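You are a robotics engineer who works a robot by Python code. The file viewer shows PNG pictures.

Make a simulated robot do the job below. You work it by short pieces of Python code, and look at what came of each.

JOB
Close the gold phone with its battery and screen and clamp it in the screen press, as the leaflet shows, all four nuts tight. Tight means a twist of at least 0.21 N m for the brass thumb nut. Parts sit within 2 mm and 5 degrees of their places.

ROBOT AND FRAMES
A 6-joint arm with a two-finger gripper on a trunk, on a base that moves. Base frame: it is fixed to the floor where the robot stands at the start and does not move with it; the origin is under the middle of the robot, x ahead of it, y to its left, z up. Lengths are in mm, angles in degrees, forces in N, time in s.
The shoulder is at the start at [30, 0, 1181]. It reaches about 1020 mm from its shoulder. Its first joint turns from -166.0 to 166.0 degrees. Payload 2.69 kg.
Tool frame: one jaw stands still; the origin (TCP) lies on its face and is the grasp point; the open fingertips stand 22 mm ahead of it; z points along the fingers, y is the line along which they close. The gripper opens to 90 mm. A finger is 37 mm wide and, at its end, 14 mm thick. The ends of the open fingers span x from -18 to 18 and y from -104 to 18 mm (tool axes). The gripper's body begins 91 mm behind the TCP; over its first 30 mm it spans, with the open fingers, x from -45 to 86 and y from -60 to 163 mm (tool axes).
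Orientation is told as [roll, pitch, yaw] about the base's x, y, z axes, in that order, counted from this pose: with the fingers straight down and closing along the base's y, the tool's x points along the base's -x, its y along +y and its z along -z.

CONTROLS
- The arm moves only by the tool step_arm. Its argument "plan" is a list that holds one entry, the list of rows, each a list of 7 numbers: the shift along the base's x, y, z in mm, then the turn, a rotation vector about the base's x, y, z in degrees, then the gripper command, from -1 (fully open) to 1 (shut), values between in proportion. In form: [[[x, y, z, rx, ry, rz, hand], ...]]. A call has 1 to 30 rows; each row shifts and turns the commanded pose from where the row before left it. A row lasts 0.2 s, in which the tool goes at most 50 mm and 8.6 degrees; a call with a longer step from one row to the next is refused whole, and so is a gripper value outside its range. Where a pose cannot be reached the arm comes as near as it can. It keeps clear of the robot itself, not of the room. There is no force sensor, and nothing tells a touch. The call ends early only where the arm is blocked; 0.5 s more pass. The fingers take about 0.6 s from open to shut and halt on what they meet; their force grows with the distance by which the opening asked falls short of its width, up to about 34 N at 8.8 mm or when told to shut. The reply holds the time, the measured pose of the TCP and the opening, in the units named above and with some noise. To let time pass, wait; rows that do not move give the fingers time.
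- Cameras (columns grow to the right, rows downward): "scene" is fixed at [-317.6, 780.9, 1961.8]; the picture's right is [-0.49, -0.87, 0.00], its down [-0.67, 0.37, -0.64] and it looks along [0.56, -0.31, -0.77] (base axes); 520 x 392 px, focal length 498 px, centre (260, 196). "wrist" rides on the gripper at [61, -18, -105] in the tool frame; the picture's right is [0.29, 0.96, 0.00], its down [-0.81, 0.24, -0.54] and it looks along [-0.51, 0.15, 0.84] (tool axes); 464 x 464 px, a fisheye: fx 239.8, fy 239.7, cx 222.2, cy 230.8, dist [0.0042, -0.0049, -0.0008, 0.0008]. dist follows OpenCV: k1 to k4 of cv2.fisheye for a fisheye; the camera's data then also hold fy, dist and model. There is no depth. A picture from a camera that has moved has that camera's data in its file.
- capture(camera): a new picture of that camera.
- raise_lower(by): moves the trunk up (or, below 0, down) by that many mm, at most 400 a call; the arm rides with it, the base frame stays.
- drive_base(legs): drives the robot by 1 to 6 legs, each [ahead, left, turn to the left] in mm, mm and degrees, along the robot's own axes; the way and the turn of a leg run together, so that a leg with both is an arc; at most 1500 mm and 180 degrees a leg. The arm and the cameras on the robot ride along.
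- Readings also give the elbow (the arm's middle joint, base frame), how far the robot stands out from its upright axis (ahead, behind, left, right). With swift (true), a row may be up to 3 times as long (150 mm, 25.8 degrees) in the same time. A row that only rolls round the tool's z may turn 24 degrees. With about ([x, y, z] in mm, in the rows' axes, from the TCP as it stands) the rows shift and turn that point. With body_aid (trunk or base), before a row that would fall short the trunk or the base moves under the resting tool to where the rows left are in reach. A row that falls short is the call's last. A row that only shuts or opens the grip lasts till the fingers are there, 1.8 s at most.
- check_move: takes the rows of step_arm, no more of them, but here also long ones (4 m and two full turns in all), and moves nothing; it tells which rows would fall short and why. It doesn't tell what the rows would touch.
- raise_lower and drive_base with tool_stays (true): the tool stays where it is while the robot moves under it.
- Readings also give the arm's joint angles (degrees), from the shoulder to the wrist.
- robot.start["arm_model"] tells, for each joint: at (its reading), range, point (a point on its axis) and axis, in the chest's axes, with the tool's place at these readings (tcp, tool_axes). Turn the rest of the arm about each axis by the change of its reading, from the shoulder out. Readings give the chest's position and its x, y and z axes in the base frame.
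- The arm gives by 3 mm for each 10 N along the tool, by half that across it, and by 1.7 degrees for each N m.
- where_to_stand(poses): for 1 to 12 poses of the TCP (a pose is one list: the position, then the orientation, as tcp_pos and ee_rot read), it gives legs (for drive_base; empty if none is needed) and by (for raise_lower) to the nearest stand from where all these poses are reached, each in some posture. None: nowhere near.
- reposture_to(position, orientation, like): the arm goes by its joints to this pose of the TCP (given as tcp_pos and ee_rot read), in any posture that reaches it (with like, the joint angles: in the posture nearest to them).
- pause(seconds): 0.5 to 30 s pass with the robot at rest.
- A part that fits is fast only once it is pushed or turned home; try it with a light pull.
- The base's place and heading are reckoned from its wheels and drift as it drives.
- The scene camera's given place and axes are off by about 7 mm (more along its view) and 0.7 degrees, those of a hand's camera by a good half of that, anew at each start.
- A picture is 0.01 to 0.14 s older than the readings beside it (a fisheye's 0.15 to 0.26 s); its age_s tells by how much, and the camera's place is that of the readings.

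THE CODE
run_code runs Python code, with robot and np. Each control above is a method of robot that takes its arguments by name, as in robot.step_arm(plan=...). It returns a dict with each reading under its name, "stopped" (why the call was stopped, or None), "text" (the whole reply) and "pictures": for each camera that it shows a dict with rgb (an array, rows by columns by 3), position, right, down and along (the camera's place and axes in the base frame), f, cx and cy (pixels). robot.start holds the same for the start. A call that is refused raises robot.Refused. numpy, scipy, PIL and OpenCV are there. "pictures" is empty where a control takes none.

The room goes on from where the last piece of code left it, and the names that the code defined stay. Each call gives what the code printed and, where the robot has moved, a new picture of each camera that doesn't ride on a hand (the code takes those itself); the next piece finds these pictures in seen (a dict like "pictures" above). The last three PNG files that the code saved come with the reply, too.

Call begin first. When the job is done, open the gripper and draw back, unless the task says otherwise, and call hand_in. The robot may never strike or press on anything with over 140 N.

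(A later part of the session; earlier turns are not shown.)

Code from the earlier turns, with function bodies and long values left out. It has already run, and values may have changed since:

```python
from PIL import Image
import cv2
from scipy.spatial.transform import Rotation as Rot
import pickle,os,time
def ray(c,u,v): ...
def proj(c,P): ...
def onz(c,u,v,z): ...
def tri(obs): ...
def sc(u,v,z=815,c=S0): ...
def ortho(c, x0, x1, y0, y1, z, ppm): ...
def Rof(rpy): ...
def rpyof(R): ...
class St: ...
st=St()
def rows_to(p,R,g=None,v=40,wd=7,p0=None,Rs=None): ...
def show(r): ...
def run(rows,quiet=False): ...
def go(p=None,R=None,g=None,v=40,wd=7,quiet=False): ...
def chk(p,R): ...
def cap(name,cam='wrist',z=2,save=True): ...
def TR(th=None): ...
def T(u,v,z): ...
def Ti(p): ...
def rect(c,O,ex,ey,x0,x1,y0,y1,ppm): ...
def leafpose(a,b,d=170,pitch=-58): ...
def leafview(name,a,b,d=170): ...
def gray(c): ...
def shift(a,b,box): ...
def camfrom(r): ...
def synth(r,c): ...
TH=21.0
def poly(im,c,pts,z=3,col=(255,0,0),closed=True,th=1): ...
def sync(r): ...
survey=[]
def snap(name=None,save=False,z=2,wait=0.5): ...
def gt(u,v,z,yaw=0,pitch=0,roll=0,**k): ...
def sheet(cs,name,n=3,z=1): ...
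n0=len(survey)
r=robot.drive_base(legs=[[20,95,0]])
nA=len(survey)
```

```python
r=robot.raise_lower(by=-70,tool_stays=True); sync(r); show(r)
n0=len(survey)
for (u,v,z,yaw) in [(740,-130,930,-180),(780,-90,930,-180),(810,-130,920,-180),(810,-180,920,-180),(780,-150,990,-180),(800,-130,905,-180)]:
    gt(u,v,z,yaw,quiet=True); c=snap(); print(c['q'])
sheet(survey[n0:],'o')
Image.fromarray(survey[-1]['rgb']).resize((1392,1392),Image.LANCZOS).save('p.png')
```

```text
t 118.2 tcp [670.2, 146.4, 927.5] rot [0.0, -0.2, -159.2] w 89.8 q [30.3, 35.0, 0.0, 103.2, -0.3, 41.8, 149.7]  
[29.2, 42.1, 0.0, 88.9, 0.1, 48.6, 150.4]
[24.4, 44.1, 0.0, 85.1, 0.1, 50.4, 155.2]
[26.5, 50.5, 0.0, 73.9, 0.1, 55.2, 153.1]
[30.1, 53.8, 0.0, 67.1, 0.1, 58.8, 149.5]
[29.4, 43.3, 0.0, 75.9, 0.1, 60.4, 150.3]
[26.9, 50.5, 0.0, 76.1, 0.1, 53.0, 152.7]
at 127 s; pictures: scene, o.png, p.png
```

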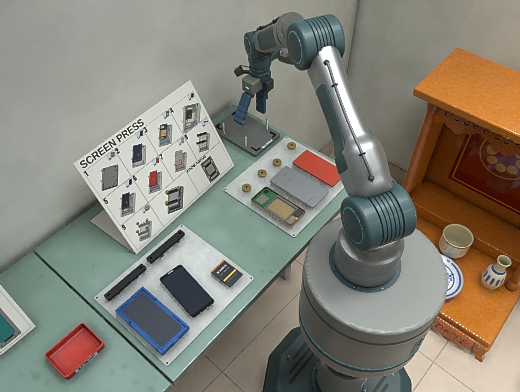

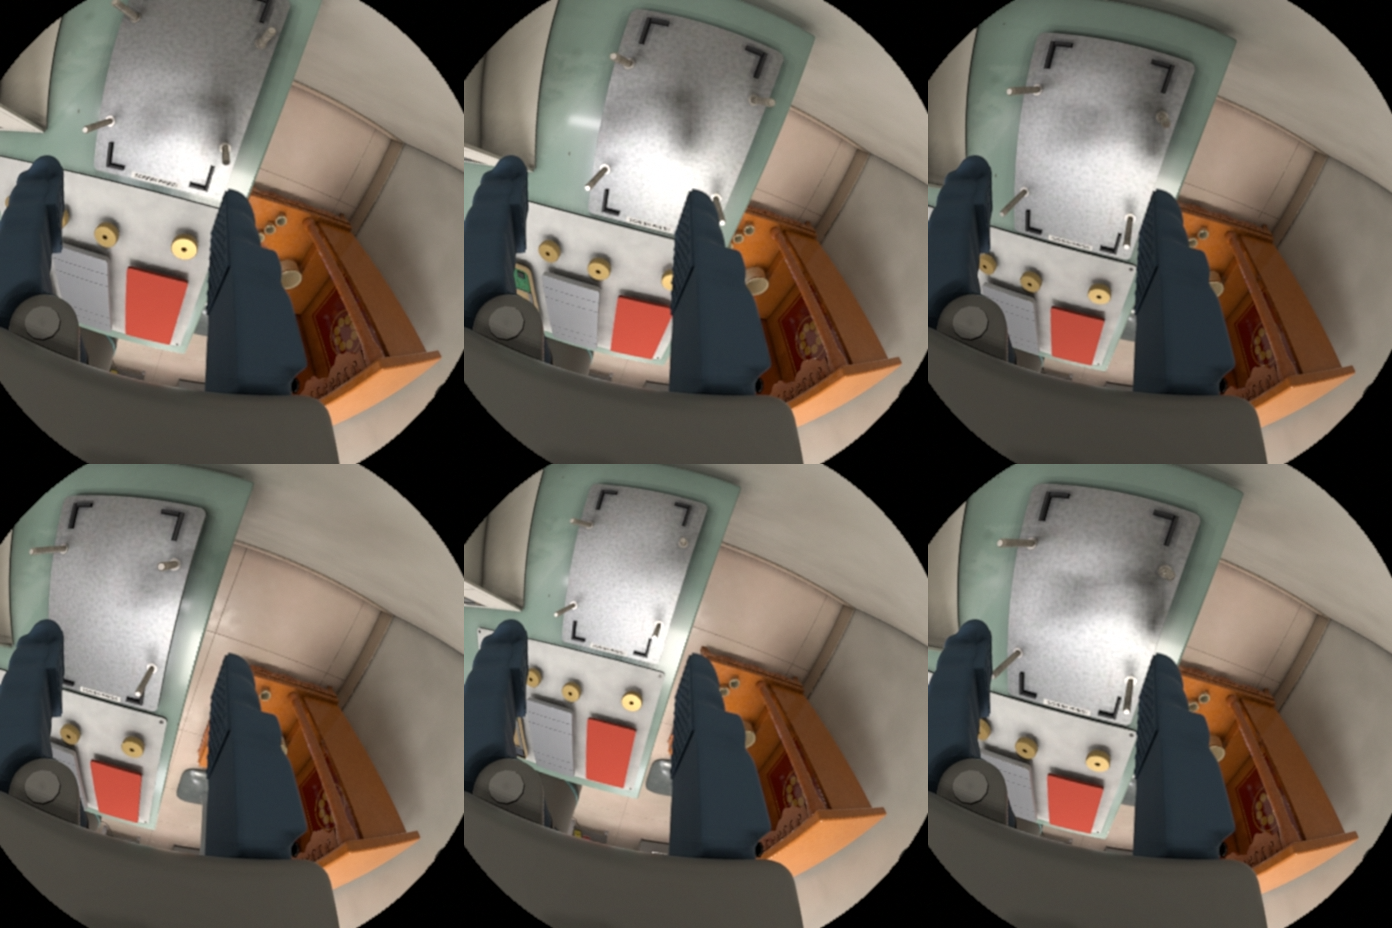

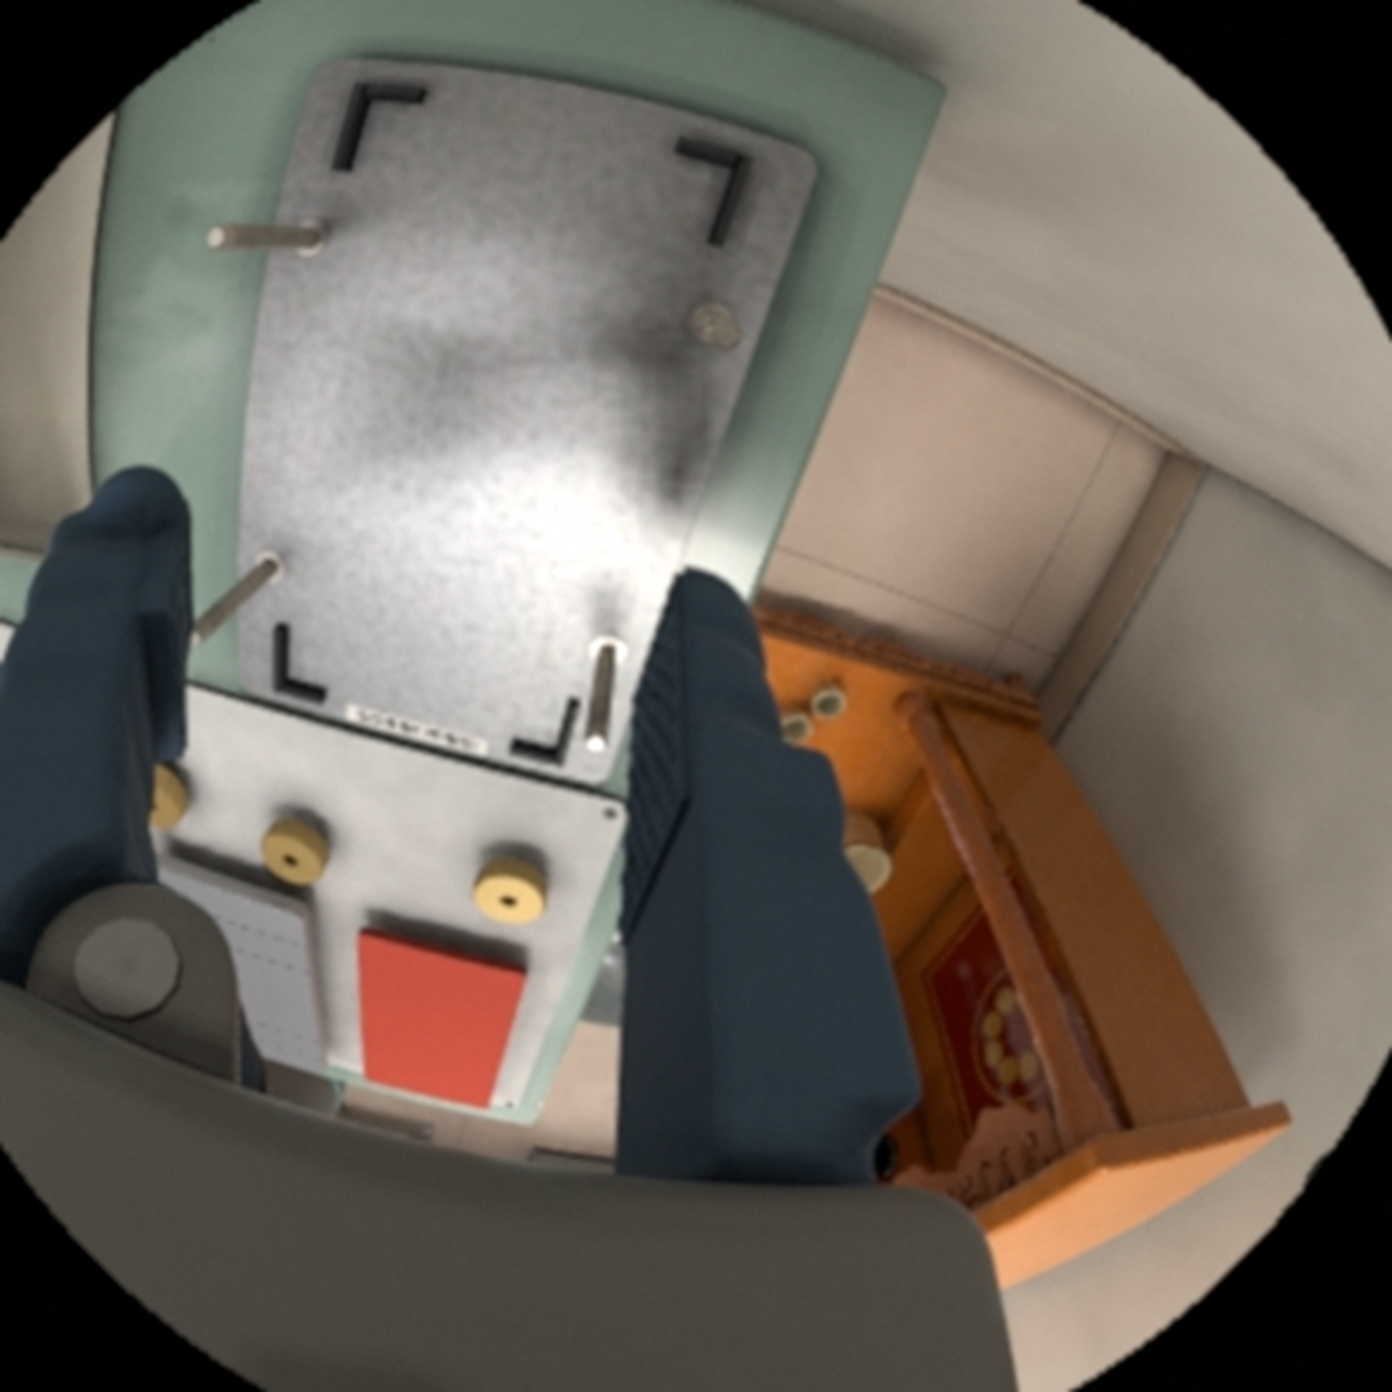

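```python
import scipy, scipy.sparse as sp
from scipy.optimize import least_squares
from scipy import ndimage as ndi
print(os.cpu_count(), scipy.__version__, cv2.__version__)
K=dict(f=239.8,fy=239.7,cx=222.2,cy=230.8,k=np.array([0.0042,-0.0049,-0.0008,0.0008]))
def pc(q):
    x,y,z=q[...,0],q[...,1],q[...,2]
    r=np.hypot(x,y); th=np.arctan2(r,z);k=K['k']; t2=th*th
    s=th*(1+t2*(k[0]+t2*(k[1]+t2*(k[2]+t2*k[3]))))/np.maximum(r,1e-9)
    return np.stack([K['cx']+K['f']*s*x,K['cy']+K['fy']*s*y],-1)
def upc(uv):
    uv=np.asarray(uv,float)
    x=(uv[...,0]-K['cx'])/K['f']; y=(uv[...,1]-K['cy'])/K['fy']; rd=np.hypot(x,y); th=rd.copy();k=K['k']
    for i in range(8):
        t2=th*th; th=rd/(1+t2*(k[0]+t2*(k[1]+t2*(k[2]+t2*k[3]))))
    s=np.sin(th)/np.maximum(rd,1e-9)
    return np.stack([x*s,y*s,np.cos(th)],-1)
def H(R,t):
    M=np.eye(4);M[:3,:3]=R;M[:3,3]=t;return M
def Hv(x): return H(Rot.from_rotvec(x[3:6],degrees=True).as_matrix(),x[:3])
def vH(M): return np.r_[M[:3,3],Rot.from_matrix(M[:3,:3]).as_rotvec(degrees=True)]
inv=np.linalg.inv
def ap(M,P): return np.asarray(P,float)@M[:3,:3].T+M[:3,3]
WT=H(TR().T,np.zeros(3))   # base -> table frame
def camrep(c): return WT@H(Rot.from_matrix(np.array([c['right'],c['down'],c['along']]).T).as_matrix(),c['position'])
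def tcprep(c): return WT@H(Rof(c['rot']),c['tcp'])
def cmdrep(c): return WT@H(c['cmd'][1],c['cmd'][0])
Xs=[inv(tcprep(c))@camrep(c) for c in survey]
Xn=H(Rot.from_matrix([X[:3,:3] for X in Xs]).mean().as_matrix(),np.mean([X[:3,3] for X in Xs],0))
print(Xn); print(np.std([vH(inv(Xn)@X) for X in Xs],0))
print('cmd-tcp',np.std([vH(inv(cmdrep(c))@tcprep(c)) for c in survey],0),np.mean([vH(inv(cmdrep(c))@tcprep(c)) for c in survey],0))
print('cmd-cam',np.std([vH(inv(cmdrep(c))@camrep(c)@inv(Xn)) for c in survey],0))
for c in survey: c['C']=camrep(c)
def P2(C,P): return pc((np.asarray(P,float)-C[:3,3])@C[:3,:3])
def Z2(C,uv,z):
    d=upc(uv)@C[:3,:3].T; return C[:3,3]+d*((z-C[2,3])/d[...,2])[...,None]
# gripper mask (open)
stack=np.stack([gray(c) for c in survey])
mask=np.ones((464,464),np.uint8)
yy,xx=np.mgrid[:464,:464]
mask[np.hypot(xx-222.2,yy-230.8)>252]=0
cv2.fillPoly(mask,[np.array([(0,215),(14,175),(36,152),(56,152),(68,170),(68,255),(58,260),(58,292),(84,310),(94,366),(202,388),(202,250),(222,185),(240,185),(258,210),(266,244),(283,250),(310,360),(305,392),(332,402),(345,464),(0,464)])],0)
mask_open=mask.copy()
im=survey[20]['rgb'].copy(); im[mask==0]//=3
def orth(c,u0,u1,v0,v1,z,ppm,C=None,img=None,m=None):
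    C=c['C'] if C is None else C
    us=u1-(np.arange(int(round((u1-u0)*ppm)))+.5)/ppm; vs=v1-(np.arange(int(round((v1-v0)*ppm)))+.5)/ppm
    U,V=np.meshgrid(us,vs,indexing='ij')
    uv=P2(C,np.stack([U,V,np.full_like(U,z)],-1)).astype(np.float32)
    return cv2.remap(c['rgb'] if img is None else img,uv[...,0],uv[...,1],cv2.INTER_CUBIC)
sheet([im,np.repeat((stack.std(0)*3).clip(0,255).astype(np.uint8)[...,None],3,2)],'o',2)
sheet([orth(survey[i],400,940,-180,200,818,1) for i in (1,14,19,21,22,24,26,31)],'p',4)
```

```text
2 1.16.1 4.12.0
[[   0.29   -0.81   -0.51   61.35]
 [   0.96    0.24    0.15  -18.28]
 [  -0.     -0.54    0.84 -106.27]
 [   0.      0.      0.      1.  ]]
[1.01 0.86 0.78 0.07 0.07 0.07]
cmd-tcp [1.35 1.79 1.93 0.12 0.15 0.13] [-1.07 -0.28  0.71  0.02 -0.06 -0.02]
cmd-cam [1.34 2.   1.68 0.09 0.16 0.12]
at 127 s; pictures: o.png, p.png
```

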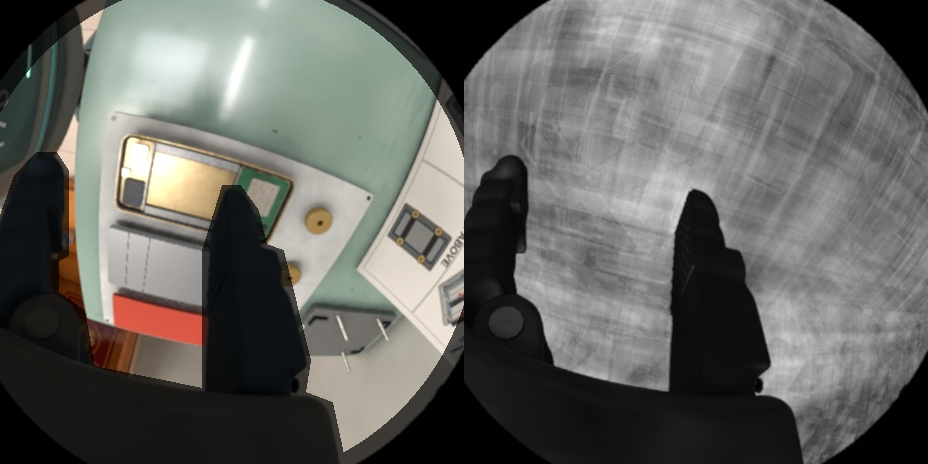

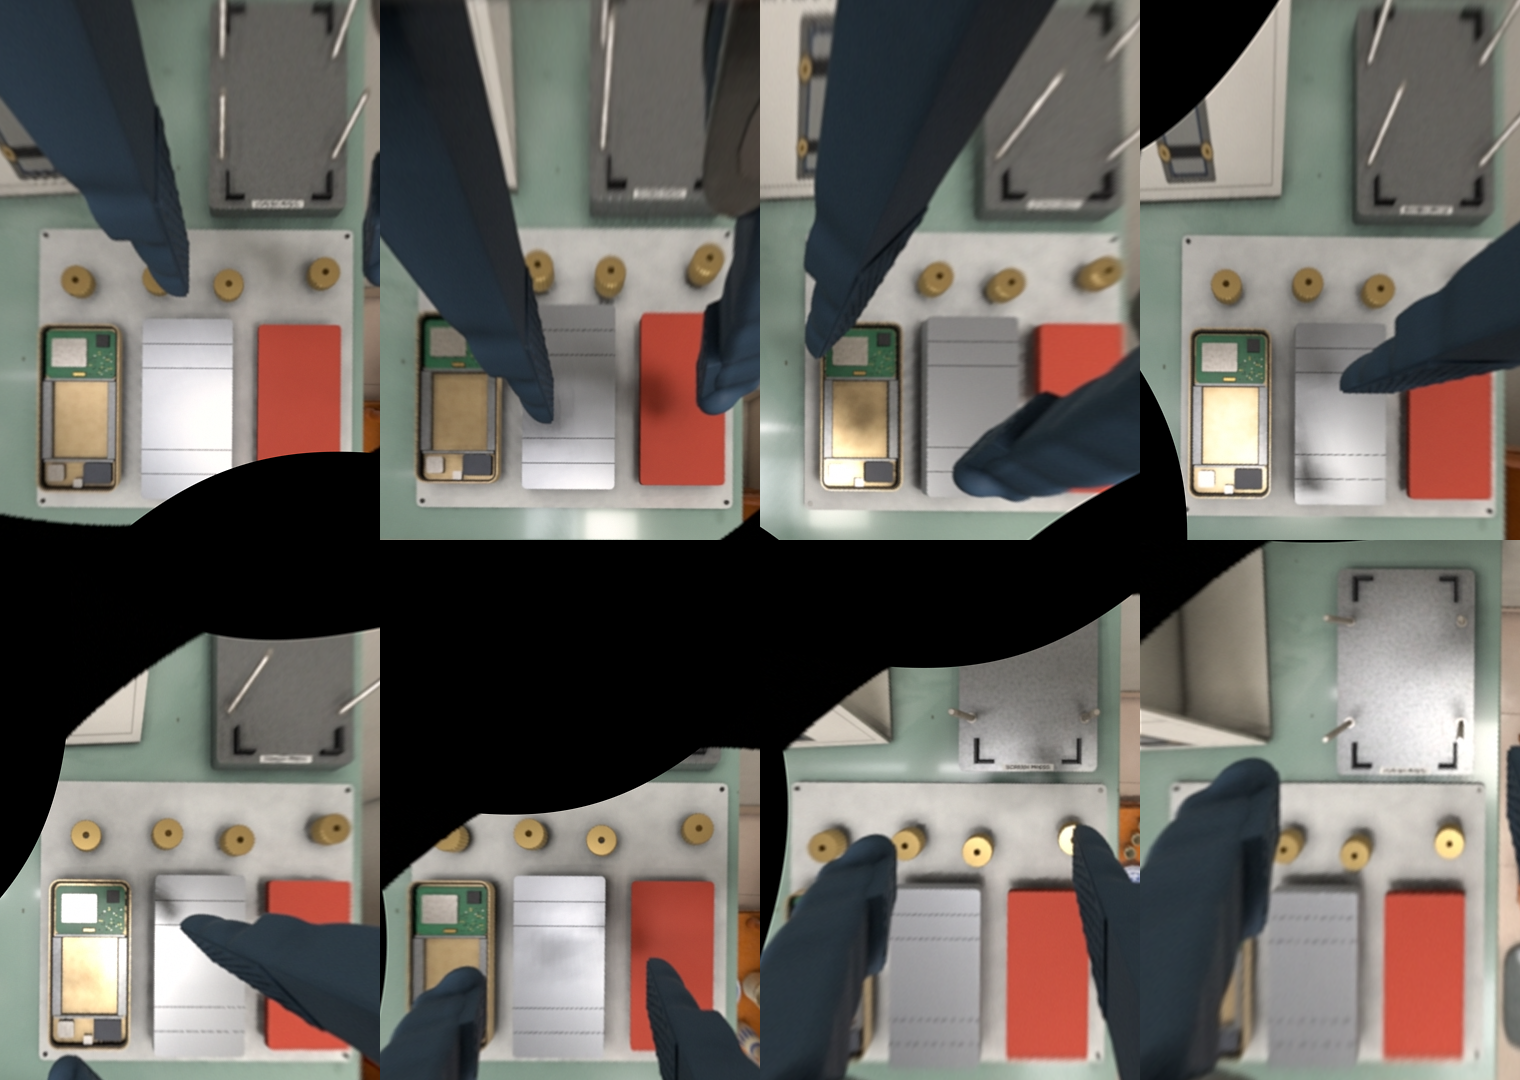

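```python
def prep(c,m=None):
    c['g']=np.log(cv2.GaussianBlur(gray(c),(0,0),0.5)+25); c['m']=mask_open if m is None else m
for c in survey: prep(c)
def patch(c,P,hs,step,C=None):
    C=c['C'] if C is None else C
    n=int(round(hs/step)); a=np.arange(-n,n+1)*step
    U,V=np.meshgrid(a,a,indexing='ij')
    uv=P2(C,np.stack([U+P[0],V+P[1],np.full_like(U,P[2])],-1)).astype(np.float32)
    return cv2.remap(c['g'],uv[...,0],uv[...,1],cv2.INTER_CUBIC), cv2.remap(c['m'],uv[...,0],uv[...,1],cv2.INTER_NEAREST)
def match(tm,c,P,hs,sr,step=0.7,C=None):
    C=c['C'] if C is None else C
    d=P-C[:3,3]; D=np.linalg.norm(d)
    if D>330 or -d[2]/D<0.55: return None
    uv=P2(C,P)
    if not(3<uv[0]<460 and 3<uv[1]<460) or not c['m'][int(uv[1]),int(uv[0])]: return None
    n=int(round(hs/step)); k=int(np.ceil(sr/step))
    im,m=patch(c,P,(n+k)*step,step,C)
    R=cv2.matchTemplate(im,tm,cv2.TM_CCOEFF_NORMED)
    i,j=np.unravel_index(R.argmax(),R.shape)
    if i in(0,R.shape[0]-1) or j in(0,R.shape[1]-1): return None
    if m[i:i+2*n+1,j:j+2*n+1].min()==0: return None
    q=R[i-1:i+2,j-1:j+2].astype(float)
    g=np.array([q[2,1]-q[0,1],q[1,2]-q[1,0]])/2
    Hh=np.array([[q[2,1]+q[0,1]-2*q[1,1],(q[2,2]+q[0,0]-q[0,2]-q[2,0])/4],[0,q[1,2]+q[1,0]-2*q[1,1]]]);Hh[1,0]=Hh[0,1]
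    ev=np.linalg.eigvalsh(Hh)
    if ev[1]>-0.008: return None
    o=-np.linalg.solve(Hh,g)
    if abs(o).max()>1: return None
    Q=P+np.array([(i+o[0]-k)*step,(j+o[1]-k)*step,0])
    return P2(C,Q),R[i,j]
HS=6.3
def tri2(obs):
    A=np.zeros((3,3));b=np.zeros(3)
    for C,uv in obs:
        d=C[:3,:3]@upc(uv);M=np.eye(3)-np.outer(d,d);A+=M;b+=M@C[:3,3]
    return np.linalg.solve(A+1e-9*np.eye(3),b)
def newlm(views,LM,region,z0=822,dmin=7):
    for i in views:
        c=survey[i]
        m=cv2.erode(c['m'],np.ones((17,17),np.uint8))
        pts=cv2.goodFeaturesToTrack(c['g'],250,0.002,6,mask=m,blockSize=5)
        for uv in pts[:,0].astype(float):
            P=Z2(c['C'],uv,z0); d=P-c['C'][:3,3]; D=np.linalg.norm(d)
            if not region(P) or D>260 or -d[2]/D<0.8: continue
            if any(np.hypot(*(L['P']-P)[:2])<dmin for L in LM): continue
            LM.append(dict(ref=i,uv=uv,P=P,obs={}))
def track(LM,views,sr,thr=0.85):
    for L in LM:
        c=survey[L['ref']]; P=Z2(c['C'],L['uv'],L['P'][2]); tm,m=patch(c,P,HS,0.7); L['obs']={L['ref']:L['uv']}
        if m.min()==0: continue
        for i in views:
            if i==L['ref']: continue
            r=match(tm,survey[i],P,HS,sr)
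            if r and r[1]>thr: L['obs'][i]=r[0]
        if len(L['obs'])>=3:
            Q=tri2([(survey[i]['C'],uv) for i,uv in L['obs'].items()])
            if 805<Q[2]<880: L['P']=Q
region=lambda P: 400<P[0]<935 and -165<P[1]<660 and not(P[0]>725 and 40<P[1]<500)
LM=[]; t0=time.time()
newlm(list(range(len(survey)))[::-1],LM,region); print(len(LM))
track(LM,range(len(survey)),10); print(time.time()-t0,sum(len(L['obs'])>=3 for L in LM),sum(len(L['obs']) for L in LM))
def BA(LM,views,X0,it=8,sig=0.3,minobs=3,verbose=True,intr=False):
    Ls=[L for L in LM if len(L['obs'])>=minobs]
    vi={v:k for k,v in enumerate(views)}
    ob=[(vi[i],j,*uv) for j,L in enumerate(Ls) for i,uv in L['obs'].items() if i in vi]
    ob=np.array(ob); ci=ob[:,0].astype(int); pj=ob[:,1].astype(int); uv=ob[:,2:]
    Cs=np.array([survey[v]['C'] for v in views]); Ps=np.array([L['P'] for L in Ls]); X=X0.copy()
    off=BA.off.copy()
    A=np.array([camrep(survey[v])@inv(Xn) for v in views]); B=np.array([tcprep(survey[v]) for v in views]); old=np.array([v<nA for v in views])
    sg=np.array([.9,.9,.9,.1,.1,.1])
    def res(Cs,Ps):
        q=np.einsum('nji,nj->ni',Cs[ci,:3,:3],Ps[pj]-Cs[ci,:3,3]); return (pc(q)-uv)
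    def pri(Cs,X,off):
        out=[]
        Tl=Cs@inv(X); O=Hv(np.r_[off[0],off[1],0,0,0,off[2]])
        for M in(A,B):
            M=np.where(old[:,None,None],O@M,M); E=inv(M)@Tl
            out.append(np.c_[E[:,:3,3],Rot.from_matrix(E[:,:3,:3]).as_rotvec(degrees=True)]/sg)
        return np.concatenate(out,1)
    nc,npnt=len(views),len(Ls); N=6*nc+3*npnt+9+3
    for k in range(it):
        r0=res(Cs,Ps); e=np.linalg.norm(r0,axis=1); sc_=max(sig,np.median(e)*1.2); wt=1/sc_/np.sqrt(1+(e/(1.5*sc_))**2)
        rows=[];cols=[];vals=[]; ri=np.arange(2*len(ob)).reshape(-1,2); p0=pri(Cs,X,off); pi=2*len(ob)+np.arange(p0.size).reshape(p0.shape)
        def add(rr,cc,vv): rows.append(rr.ravel());cols.append(np.broadcast_to(cc,rr.shape).ravel());vals.append(vv.ravel())
        for a in range(6):
            d=np.zeros(6);d[a]=1e-3; C2=Cs@Hv(d)
            add(ri,(6*ci+a)[:,None],(res(C2,Ps)-r0)/1e-3*wt[:,None]); add(pi,(6*np.arange(nc)+a)[:,None],(pri(C2,X,off)-p0)/1e-3)
            add(pi,N-12+a,(pri(Cs,X@Hv(d),off)-p0)/1e-3)
        for a in range(3):
            d=np.zeros(3);d[a]=1e-3
            add(ri,(6*nc+3*pj+a)[:,None],(res(Cs,Ps+d)-r0)/1e-3*wt[:,None]); add(pi,N-6+a,(pri(Cs,X,off+d)-p0)/1e-3)
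        if intr:
            for a,ks in enumerate([('f','fy'),('cx',),('cy',)]):
                for kk in ks: K[kk]+=1e-3
                add(ri,N-3+a,(res(Cs,Ps)-r0)/1e-3*wt[:,None])
                for kk in ks: K[kk]-=1e-3
        J=sp.csr_matrix((np.concatenate(vals),(np.concatenate(rows),np.concatenate(cols))),shape=(2*len(ob)+p0.size,N))
        r=np.r_[(r0*wt[:,None]).ravel(),p0.ravel()]
        Hh=(J.T@J+sp.eye(N)*1e-3).tocsc()
        dx=-sp.linalg.spsolve(Hh,J.T@r)
        Cs=np.array([Cs[i]@Hv(dx[6*i:6*i+6]) for i in range(nc)]); Ps=Ps+dx[6*nc:6*nc+3*npnt].reshape(-1,3); X=X@Hv(dx[N-12:N-6]); off=off+dx[N-6:N-3]
        if intr: K['f']+=dx[-3];K['fy']+=dx[-3];K['cx']+=dx[-2];K['cy']+=dx[-1]
    e=np.linalg.norm(res(Cs,Ps),axis=1); p0=pri(Cs,X,off)
    for v,C in zip(views,Cs): survey[v]['C']=C
    for j,L in enumerate(Ls): L['P']=Ps[j]; L['e']=np.sqrt(np.mean(e[pj==j]**2))
    BA.off=off
    if verbose:
        E=np.zeros((N,6));E[N-12:N-6]=np.eye(6); cov=sp.linalg.spsolve(Hh,E)[N-12:N-6]
        print('pts',npnt,'obs',len(ob),'med',np.median(e).round(3),'p90',np.percentile(e,90).round(2),'X',X[:3,3],vH(inv(Xn)@X)[3:],'+-',np.sqrt(np.diag(cov)),'off',off)
        print(' prior rms',(p0*np.r_[sg,sg]).std(0))
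    return X
import scipy.sparse.linalg
BA.off=np.zeros(3)
X=BA(LM,list(range(len(survey))),Xn)
for sr in (5,3):
    track(LM,range(len(survey)),sr); X=BA(LM,list(range(len(survey))),X)
print(time.time()-t0)
```

```text
944
19.385403633117676 210 1835
pts 210 obs 956 med 0.173 p90 3.74 X [  67.24  -16.84 -107.53] [-0.29  0.25 -0.05] +- [0.31 1.14 1.72 0.06 0.04 0.04] off [ 0.08 -0.93  0.03]
 prior rms [0.59 0.61 0.56 0.04 0.04 0.05 0.61 0.57 0.62 0.04 0.04 0.04]
pts 201 obs 1258 med 0.183 p90 0.8 X [  67.41  -16.82 -107.64] [-0.31  0.25 -0.04] +- [0.27 1.14 1.75 0.04 0.03 0.03] off [-0.05 -0.16 -0.03]
 prior rms [0.58 0.64 0.54 0.04 0.04 0.05 0.63 0.56 0.62 0.05 0.04 0.04]
pts 196 obs 1228 med 0.178 p90 0.68 X [  67.42  -16.8  -107.57] [-0.31  0.25 -0.04] +- [0.27 1.16 1.77 0.04 0.03 0.03] off [-0.03 -0.13 -0.03]
 prior rms [0.57 0.64 0.53 0.05 0.04 0.04 0.62 0.56 0.62 0.04 0.04 0.04]
46.501993894577026
at 127 s; pictures: none, as the robot has not moved
```

```python
def tr(yaw,tx=0,ty=0):
    # yaw in table frame, then tilt about table u / v axes
    return TR()@Rot.from_rotvec([tx,ty,0],degrees=True).as_matrix()@Rof([0,0,yaw])
def gp(u,v,z,yaw,tx=0,ty=0,check=True,**k):
    p=T(u,v,z);R=tr(yaw,tx,ty)
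    if check:
        t=robot.check_move(plan=[rows_to(p,R,v=100,wd=15)])['text']
        if 'every row' not in t: print('SKIP',u,v,z,yaw,tx,ty,t); return False
    go(p,R,quiet=True,**k); return True
n0=len(survey)
gp(760,-130,940,-180)
for a in [(620,40,930,-180,0,0),(570,40,920,-180,0,28),(600,60,920,-180,25,10),(600,20,920,-180,-25,10),(600,60,930,-135,0,0),(580,60,920,-90,28,5),(580,150,900,-90,-25,5),(590,150,930,-45,0,5),(600,130,910,0,0,30),(600,140,920,0,25,15),(600,100,920,0,-25,15),(600,250,940,0,0,0)]:
    if gp(*a): c=snap(); print(a,c['q'])
sheet(survey[n0:],'o',4)
```

```text
(620, 40, 930, -180, 0, 0) [17.8, 23.7, 0.0, 124.2, 0.1, 31.7, 161.8]
(570, 40, 920, -180, 0, 28) [15.6, 33.6, 0.0, 114.4, -8.6, 59.0, 170.2]
(600, 60, 920, -180, 25, 10) [26.3, 32.5, 0.0, 116.0, 22.0, 54.2, 136.6]
SKIP 600 20 920 -180 -25 10 would fall short: row 3, 4 (row 3: joint 6 at its end (1 is at the shoulder); short by 4.0 mm and 8.0 degrees; another posture of the arm reaches the last pose; with body_aid the robot looks for a place from which the rows are in reach)
(600, 60, 930, -135, 0, 0) [16.2, 21.5, 0.0, 129.0, 0.6, 29.3, 117.7]
(580, 60, 920, -90, 28, 5) [29.9, 30.4, 0.0, 121.6, 28.2, 50.9, 37.1]
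(580, 150, 900, -90, -25, 5) [-11.3, 28.1, 0.0, 130.8, -39.9, 38.2, 136.2]
(590, 150, 930, -45, 0, 5) [3.3, 21.1, 0.0, 129.7, -0.3, 33.9, 41.3]
(600, 130, 910, 0, 0, 30) [4.7, 37.2, 0.0, 110.4, -2.9, 62.3, -3.1]
(600, 140, 920, 0, 25, 15) [16.1, 32.2, 0.0, 118.0, 23.8, 54.4, -34.9]
(600, 100, 920, 0, -25, 15) [-3.2, 30.4, 0.0, 121.6, -32.0, 50.0, 28.3]
(600, 250, 940, 0, 0, 0) [-10.7, 19.6, 0.0, 129.8, 0.0, 31.0, 10.0]
at 155 s; pictures: scene, o.png
```

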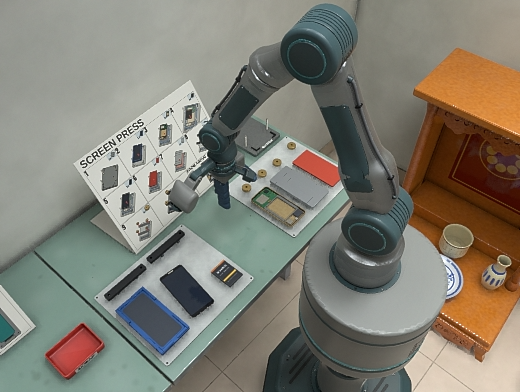

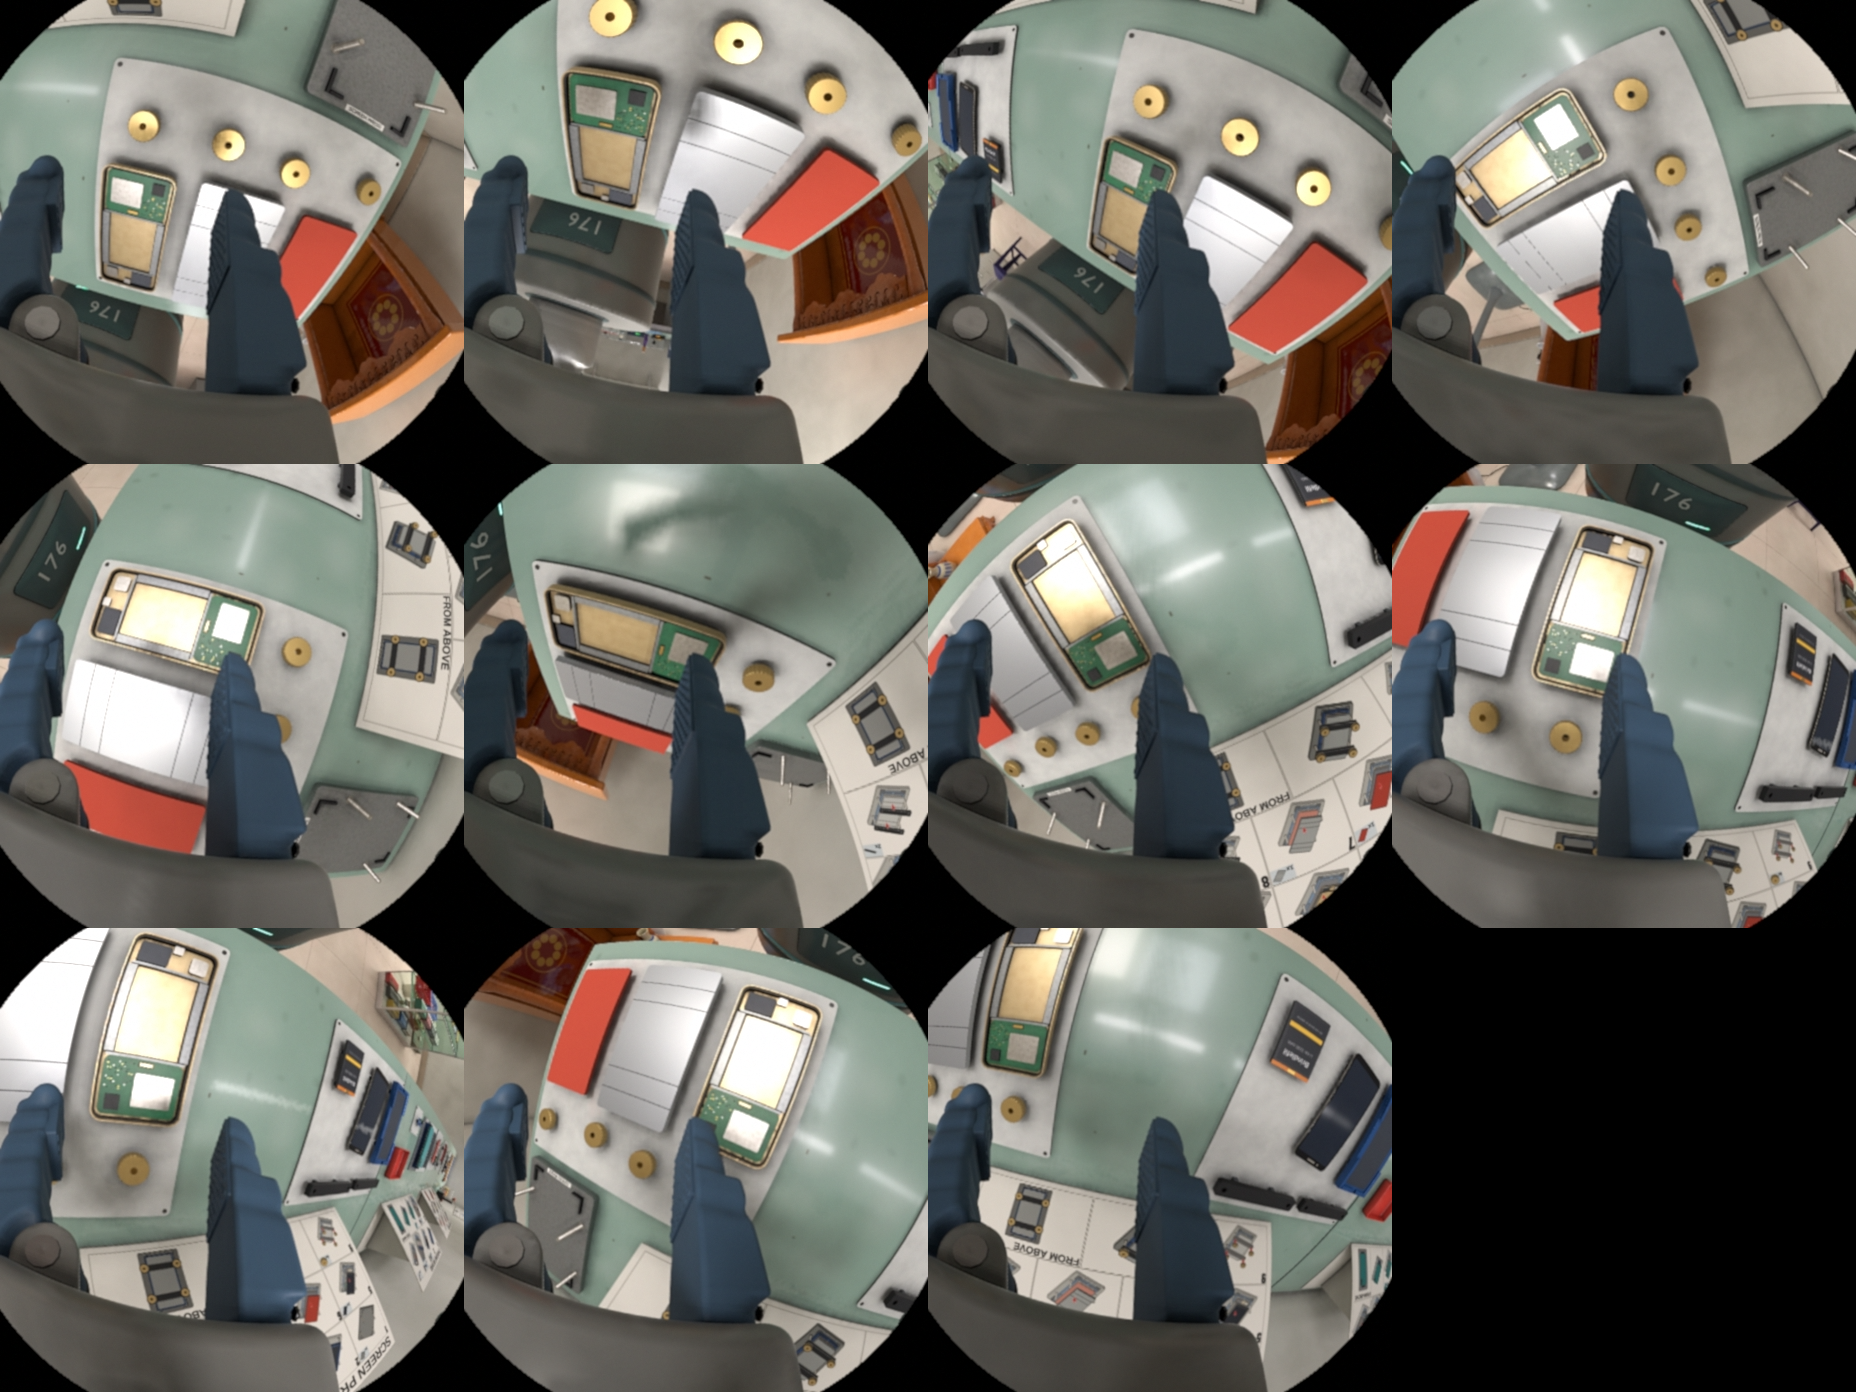

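```python
n0=len(survey)
for a in [(600,330,920,45,0,0),(580,360,895,90,25,5),(560,450,910,90,0,0),(670,460,910,90,0,0),(670,600,910,90,0,0),(560,600,910,90,-25,5),(560,560,920,135,0,0),(540,545,920,180,0,0),(600,500,920,180,0,0),(620,400,920,180,0,0),(500,440,905,180,0,0),(480,350,905,180,0,10),(540,545,890,180,0,0)]:
    if gp(*a): c=snap(); print(a,c['q'])
sheet(survey[n0:],'o',4)
```

```text
(600, 330, 920, 45, 0, 0) [-21.8, 23.9, 0.0, 127.0, -0.7, 29.3, -23.0]
(580, 360, 895, 90, 25, 5) [-12.1, 28.9, 0.0, 130.6, 53.8, 32.0, -127.4]
(560, 450, 910, 90, 0, 0) [-38.5, 27.5, 0.0, 122.7, -0.7, 29.8, -51.4]
(670, 460, 910, 90, 0, 0) [-32.0, 36.5, 0.0, 104.5, -0.5, 38.9, -58.0]
(670, 600, 910, 90, 0, 0) [-42.9, 45.4, 0.0, 85.9, -0.4, 48.6, -47.3]
(560, 600, 910, 90, -25, 5) [-55.0, 49.3, 0.0, 82.3, -10.9, 72.1, -30.3]
(560, 560, 920, 135, 0, 0) [-47.9, 33.2, 0.0, 108.8, -0.5, 37.7, -87.3]
(540, 545, 920, 180, 0, 0) [-48.3, 30.8, 0.0, 113.4, -0.1, 35.4, -132.3]
(600, 500, 920, 180, 0, 0) [-39.9, 32.0, 0.0, 111.2, 0.0, 36.4, -140.8]
(620, 400, 920, 180, 0, 0) [-28.7, 28.2, 0.0, 118.7, 0.0, 32.8, -152.0]
(500, 440, 905, 180, 0, 0) [-42.2, 24.3, 0.0, 132.1, -0.1, 23.2, -138.4]
(480, 350, 905, 180, 0, 10) [-28.9, 21.9, 0.0, 137.1, 9.3, 29.9, -160.3]
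(540, 545, 890, 180, 0, 0) [-48.3, 34.7, 0.0, 113.5, -0.5, 31.5, -132.0]
at 180 s; pictures: scene, o.png
```

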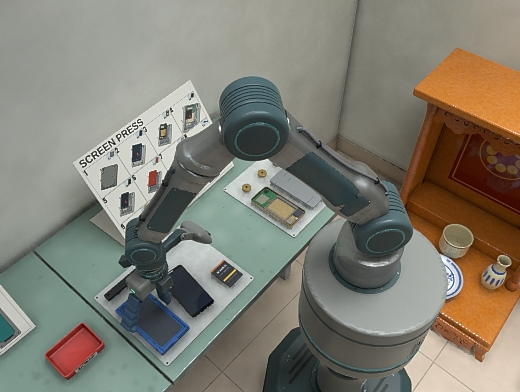

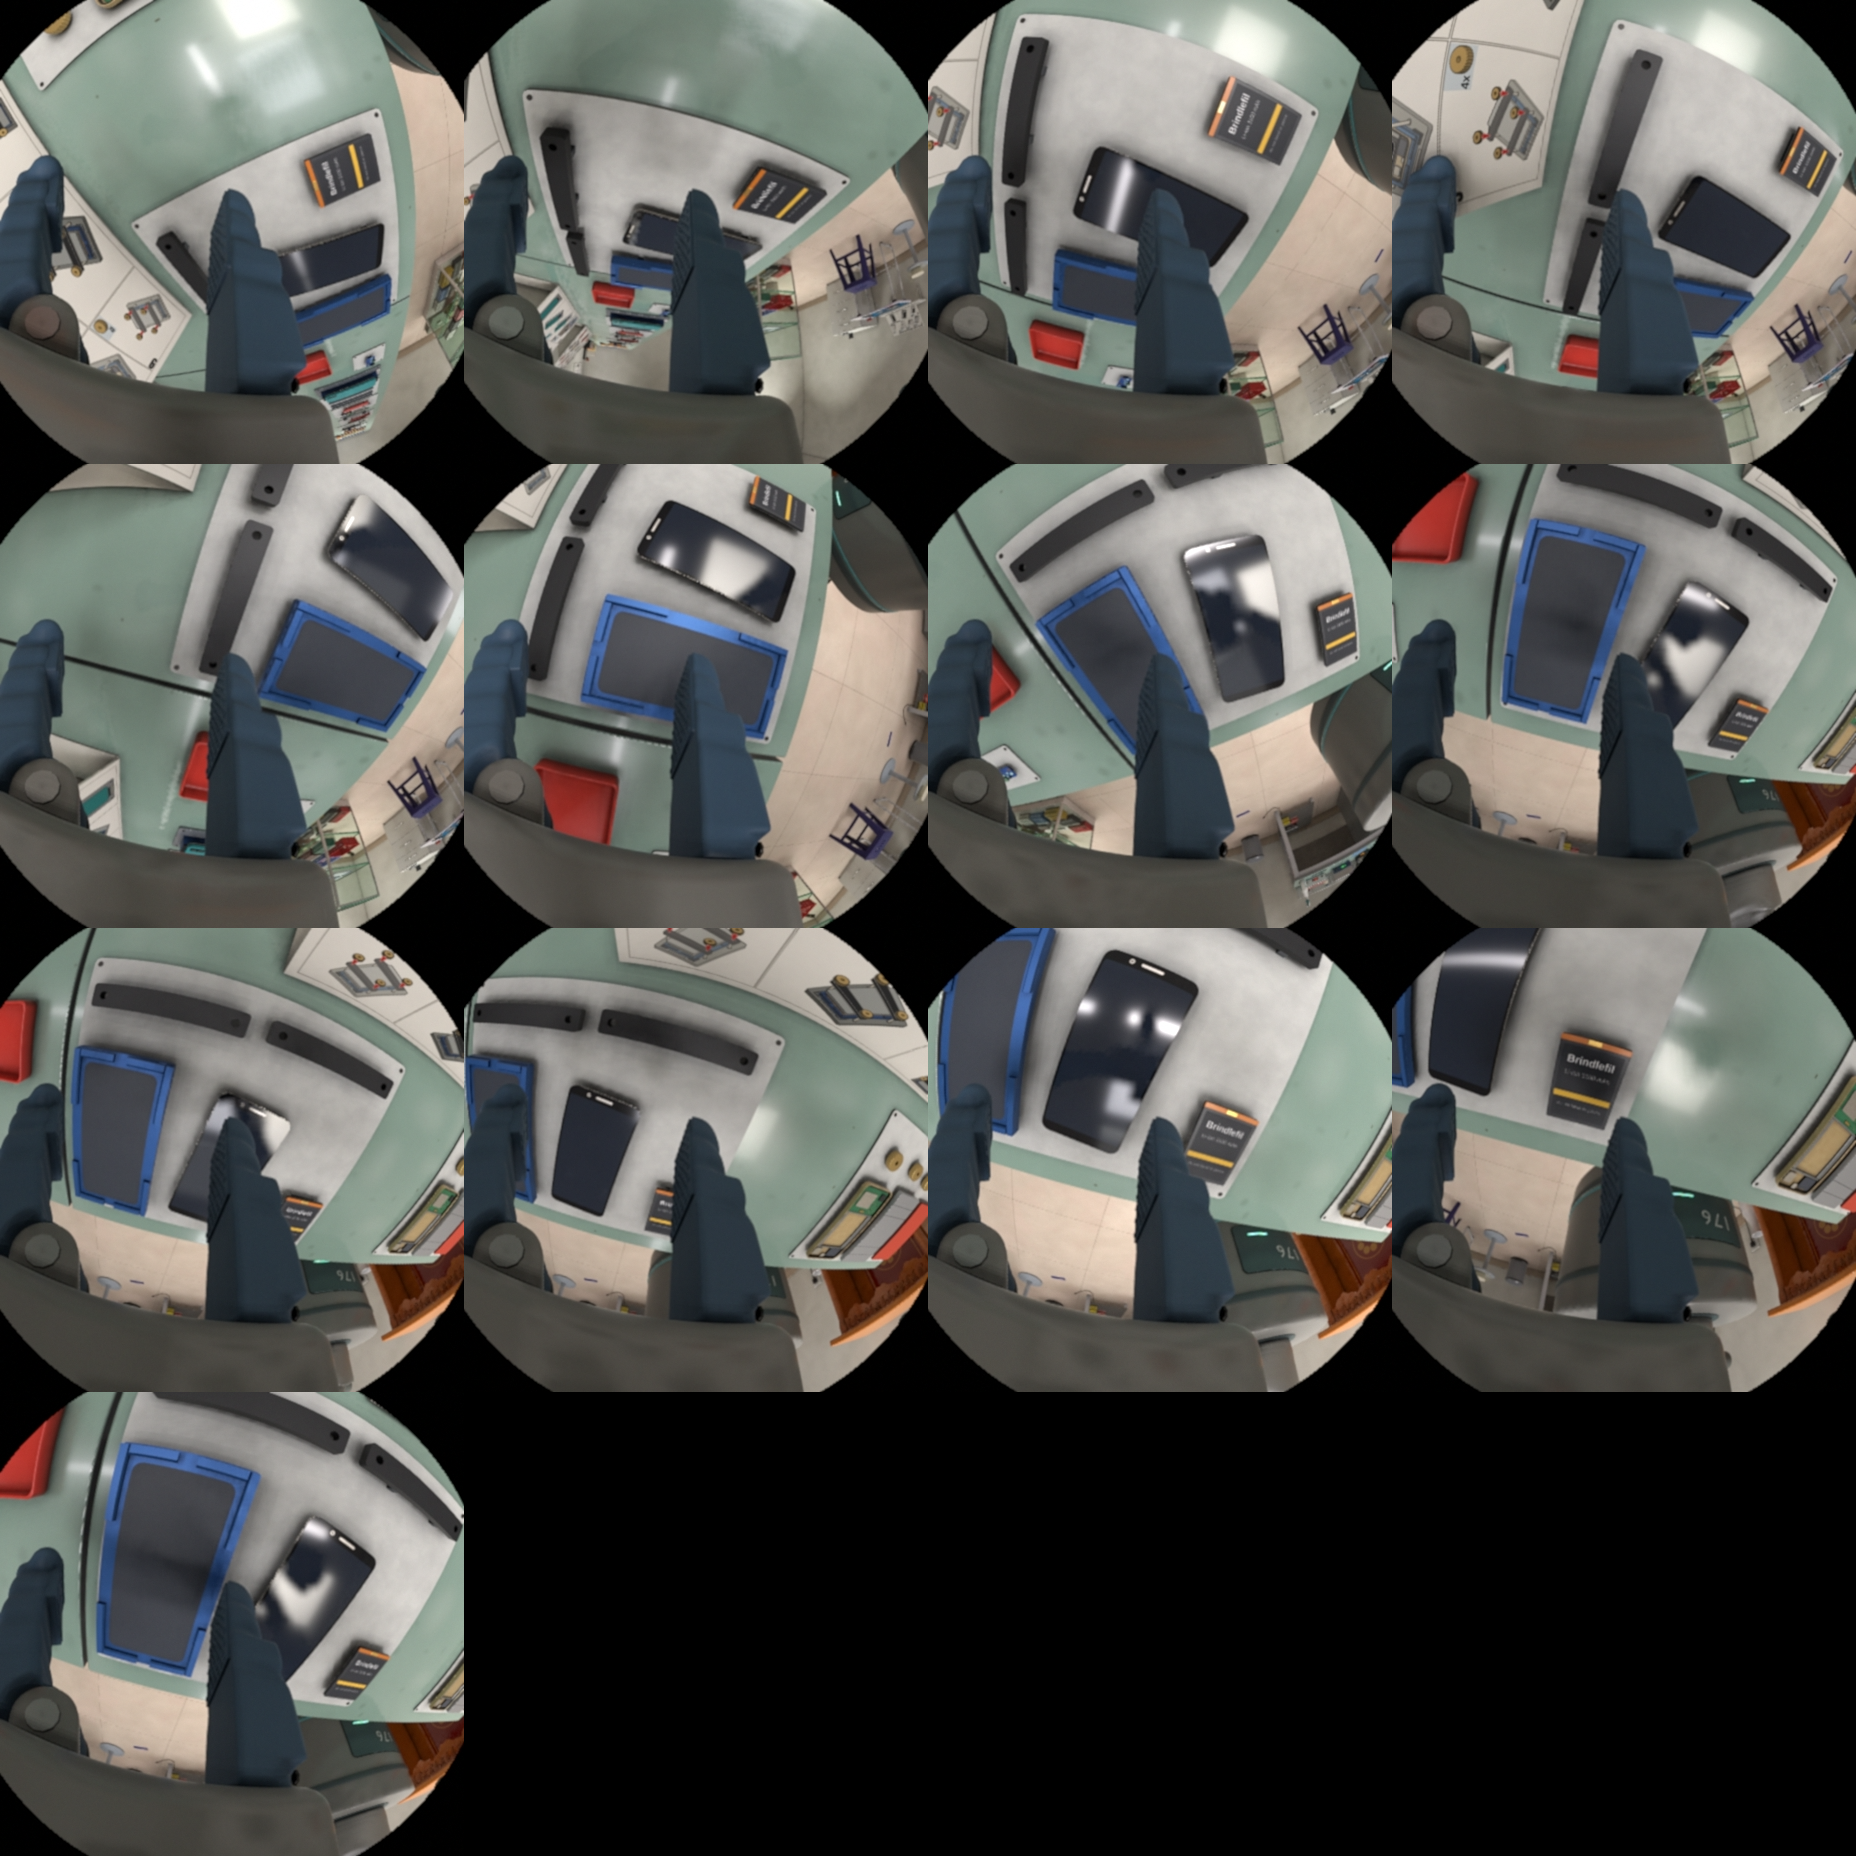

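```python
def toolprior(c):
    A=camrep(c)@inv(Xn);B=tcprep(c); return A@Hv(vH(inv(A)@B)/2)
for c in survey:
    if 'g' not in c: prep(c); c['C']=toolprior(c)@X
LM=[L for L in LM if len(L['obs'])>=3 and L.get('e',9)<1.0]
t0=time.time()
V=list(range(len(survey)))
newlm(V[::-1],LM,region,z0=824,dmin=6); print(len(LM))
track(LM,V,5); X=BA(LM,V,X)
LM=[L for L in LM if len(L['obs'])>=3]
track(LM,V,2.5,0.88); X=BA(LM,V,X)
print(time.time()-t0)
```

```text
1288
pts 360 obs 2751 med 0.19 p90 0.79 X [  67.29  -16.8  -109.38] [-0.26  0.24 -0.08] +- [0.14 0.26 0.4  0.02 0.02 0.02] off [-0.16 -0.47 -0.02]
 prior rms [0.54 0.64 0.52 0.05 0.04 0.05 0.6  0.56 0.68 0.06 0.04 0.05]
pts 325 obs 3015 med 0.187 p90 0.67 X [  67.31  -16.84 -109.3 ] [-0.28  0.26 -0.08] +- [0.13 0.26 0.4  0.02 0.02 0.02] off [-0.19 -0.44 -0.02]
 prior rms [0.55 0.64 0.52 0.05 0.04 0.05 0.62 0.56 0.68 0.06 0.04 0.05]
68.44096899032593
at 180 s; pictures: none, as the robot has not moved
```

```python
from PIL import ImageDraw
def mosaic(views,u0,u1,v0,v1,z,ppm,power=6):
    us=u1-(np.arange(int(round((u1-u0)*ppm)))+.5)/ppm; vs=v1-(np.arange(int(round((v1-v0)*ppm)))+.5)/ppm
    U,Vv=np.meshgrid(us,vs,indexing='ij'); P=np.stack([U,Vv,np.full_like(U,z)],-1)
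    acc=np.zeros(U.shape+(3,));ws=np.zeros(U.shape)
    for i in views:
        c=survey[i]; uv=P2(c['C'],P).astype(np.float32); d=P-c['C'][:3,3]; D=np.linalg.norm(d,axis=-1)
        wv=cv2.remap(c['m'],uv[...,0],uv[...,1],cv2.INTER_NEAREST)*((-d[...,2]/D)**3*150/D)**power
        if wv.max()<1e-5: continue
        acc+=wv[...,None]*cv2.remap(c['rgb'],uv[...,0],uv[...,1],cv2.INTER_CUBIC); ws+=wv
    return (acc/np.maximum(ws,1e-20)[...,None]).astype(np.uint8)
def grid(im,u0,u1,v0,v1,ppm,step=10):
    I=Image.fromarray(im); d=ImageDraw.Draw(I)
    for u in np.arange(np.ceil(u0/step)*step,u1,step):
        y=(u1-u)*ppm; d.line([(0,y),(8,y)],fill='yellow'); d.text((10,y-5),'%g'%u,fill='yellow')
    for v in np.arange(np.ceil(v0/step)*step,v1,step):
        x=(v1-v)*ppm; d.line([(x,0),(x,8)],fill='yellow'); d.text((x-8,10),'%g'%v,fill='yellow')
    return I
good=[L for L in LM if len(L['obs'])>=5 and L['e']<0.45]
bx=(400,940,-170,670)
I=grid(mosaic(V,*bx,822,2),*bx,2,50); d=ImageDraw.Draw(I)
for L in good:
    x=(bx[3]-L['P'][1])*2;y=(bx[1]-L['P'][0])*2; d.ellipse([x-1,y-1,x+1,y+1],fill='red'); d.text((x+2,y-4),'%.1f'%(L['P'][2]-800),fill='cyan')
I.save('o.png')
```

```text
at 180 s; pictures: o.png
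```

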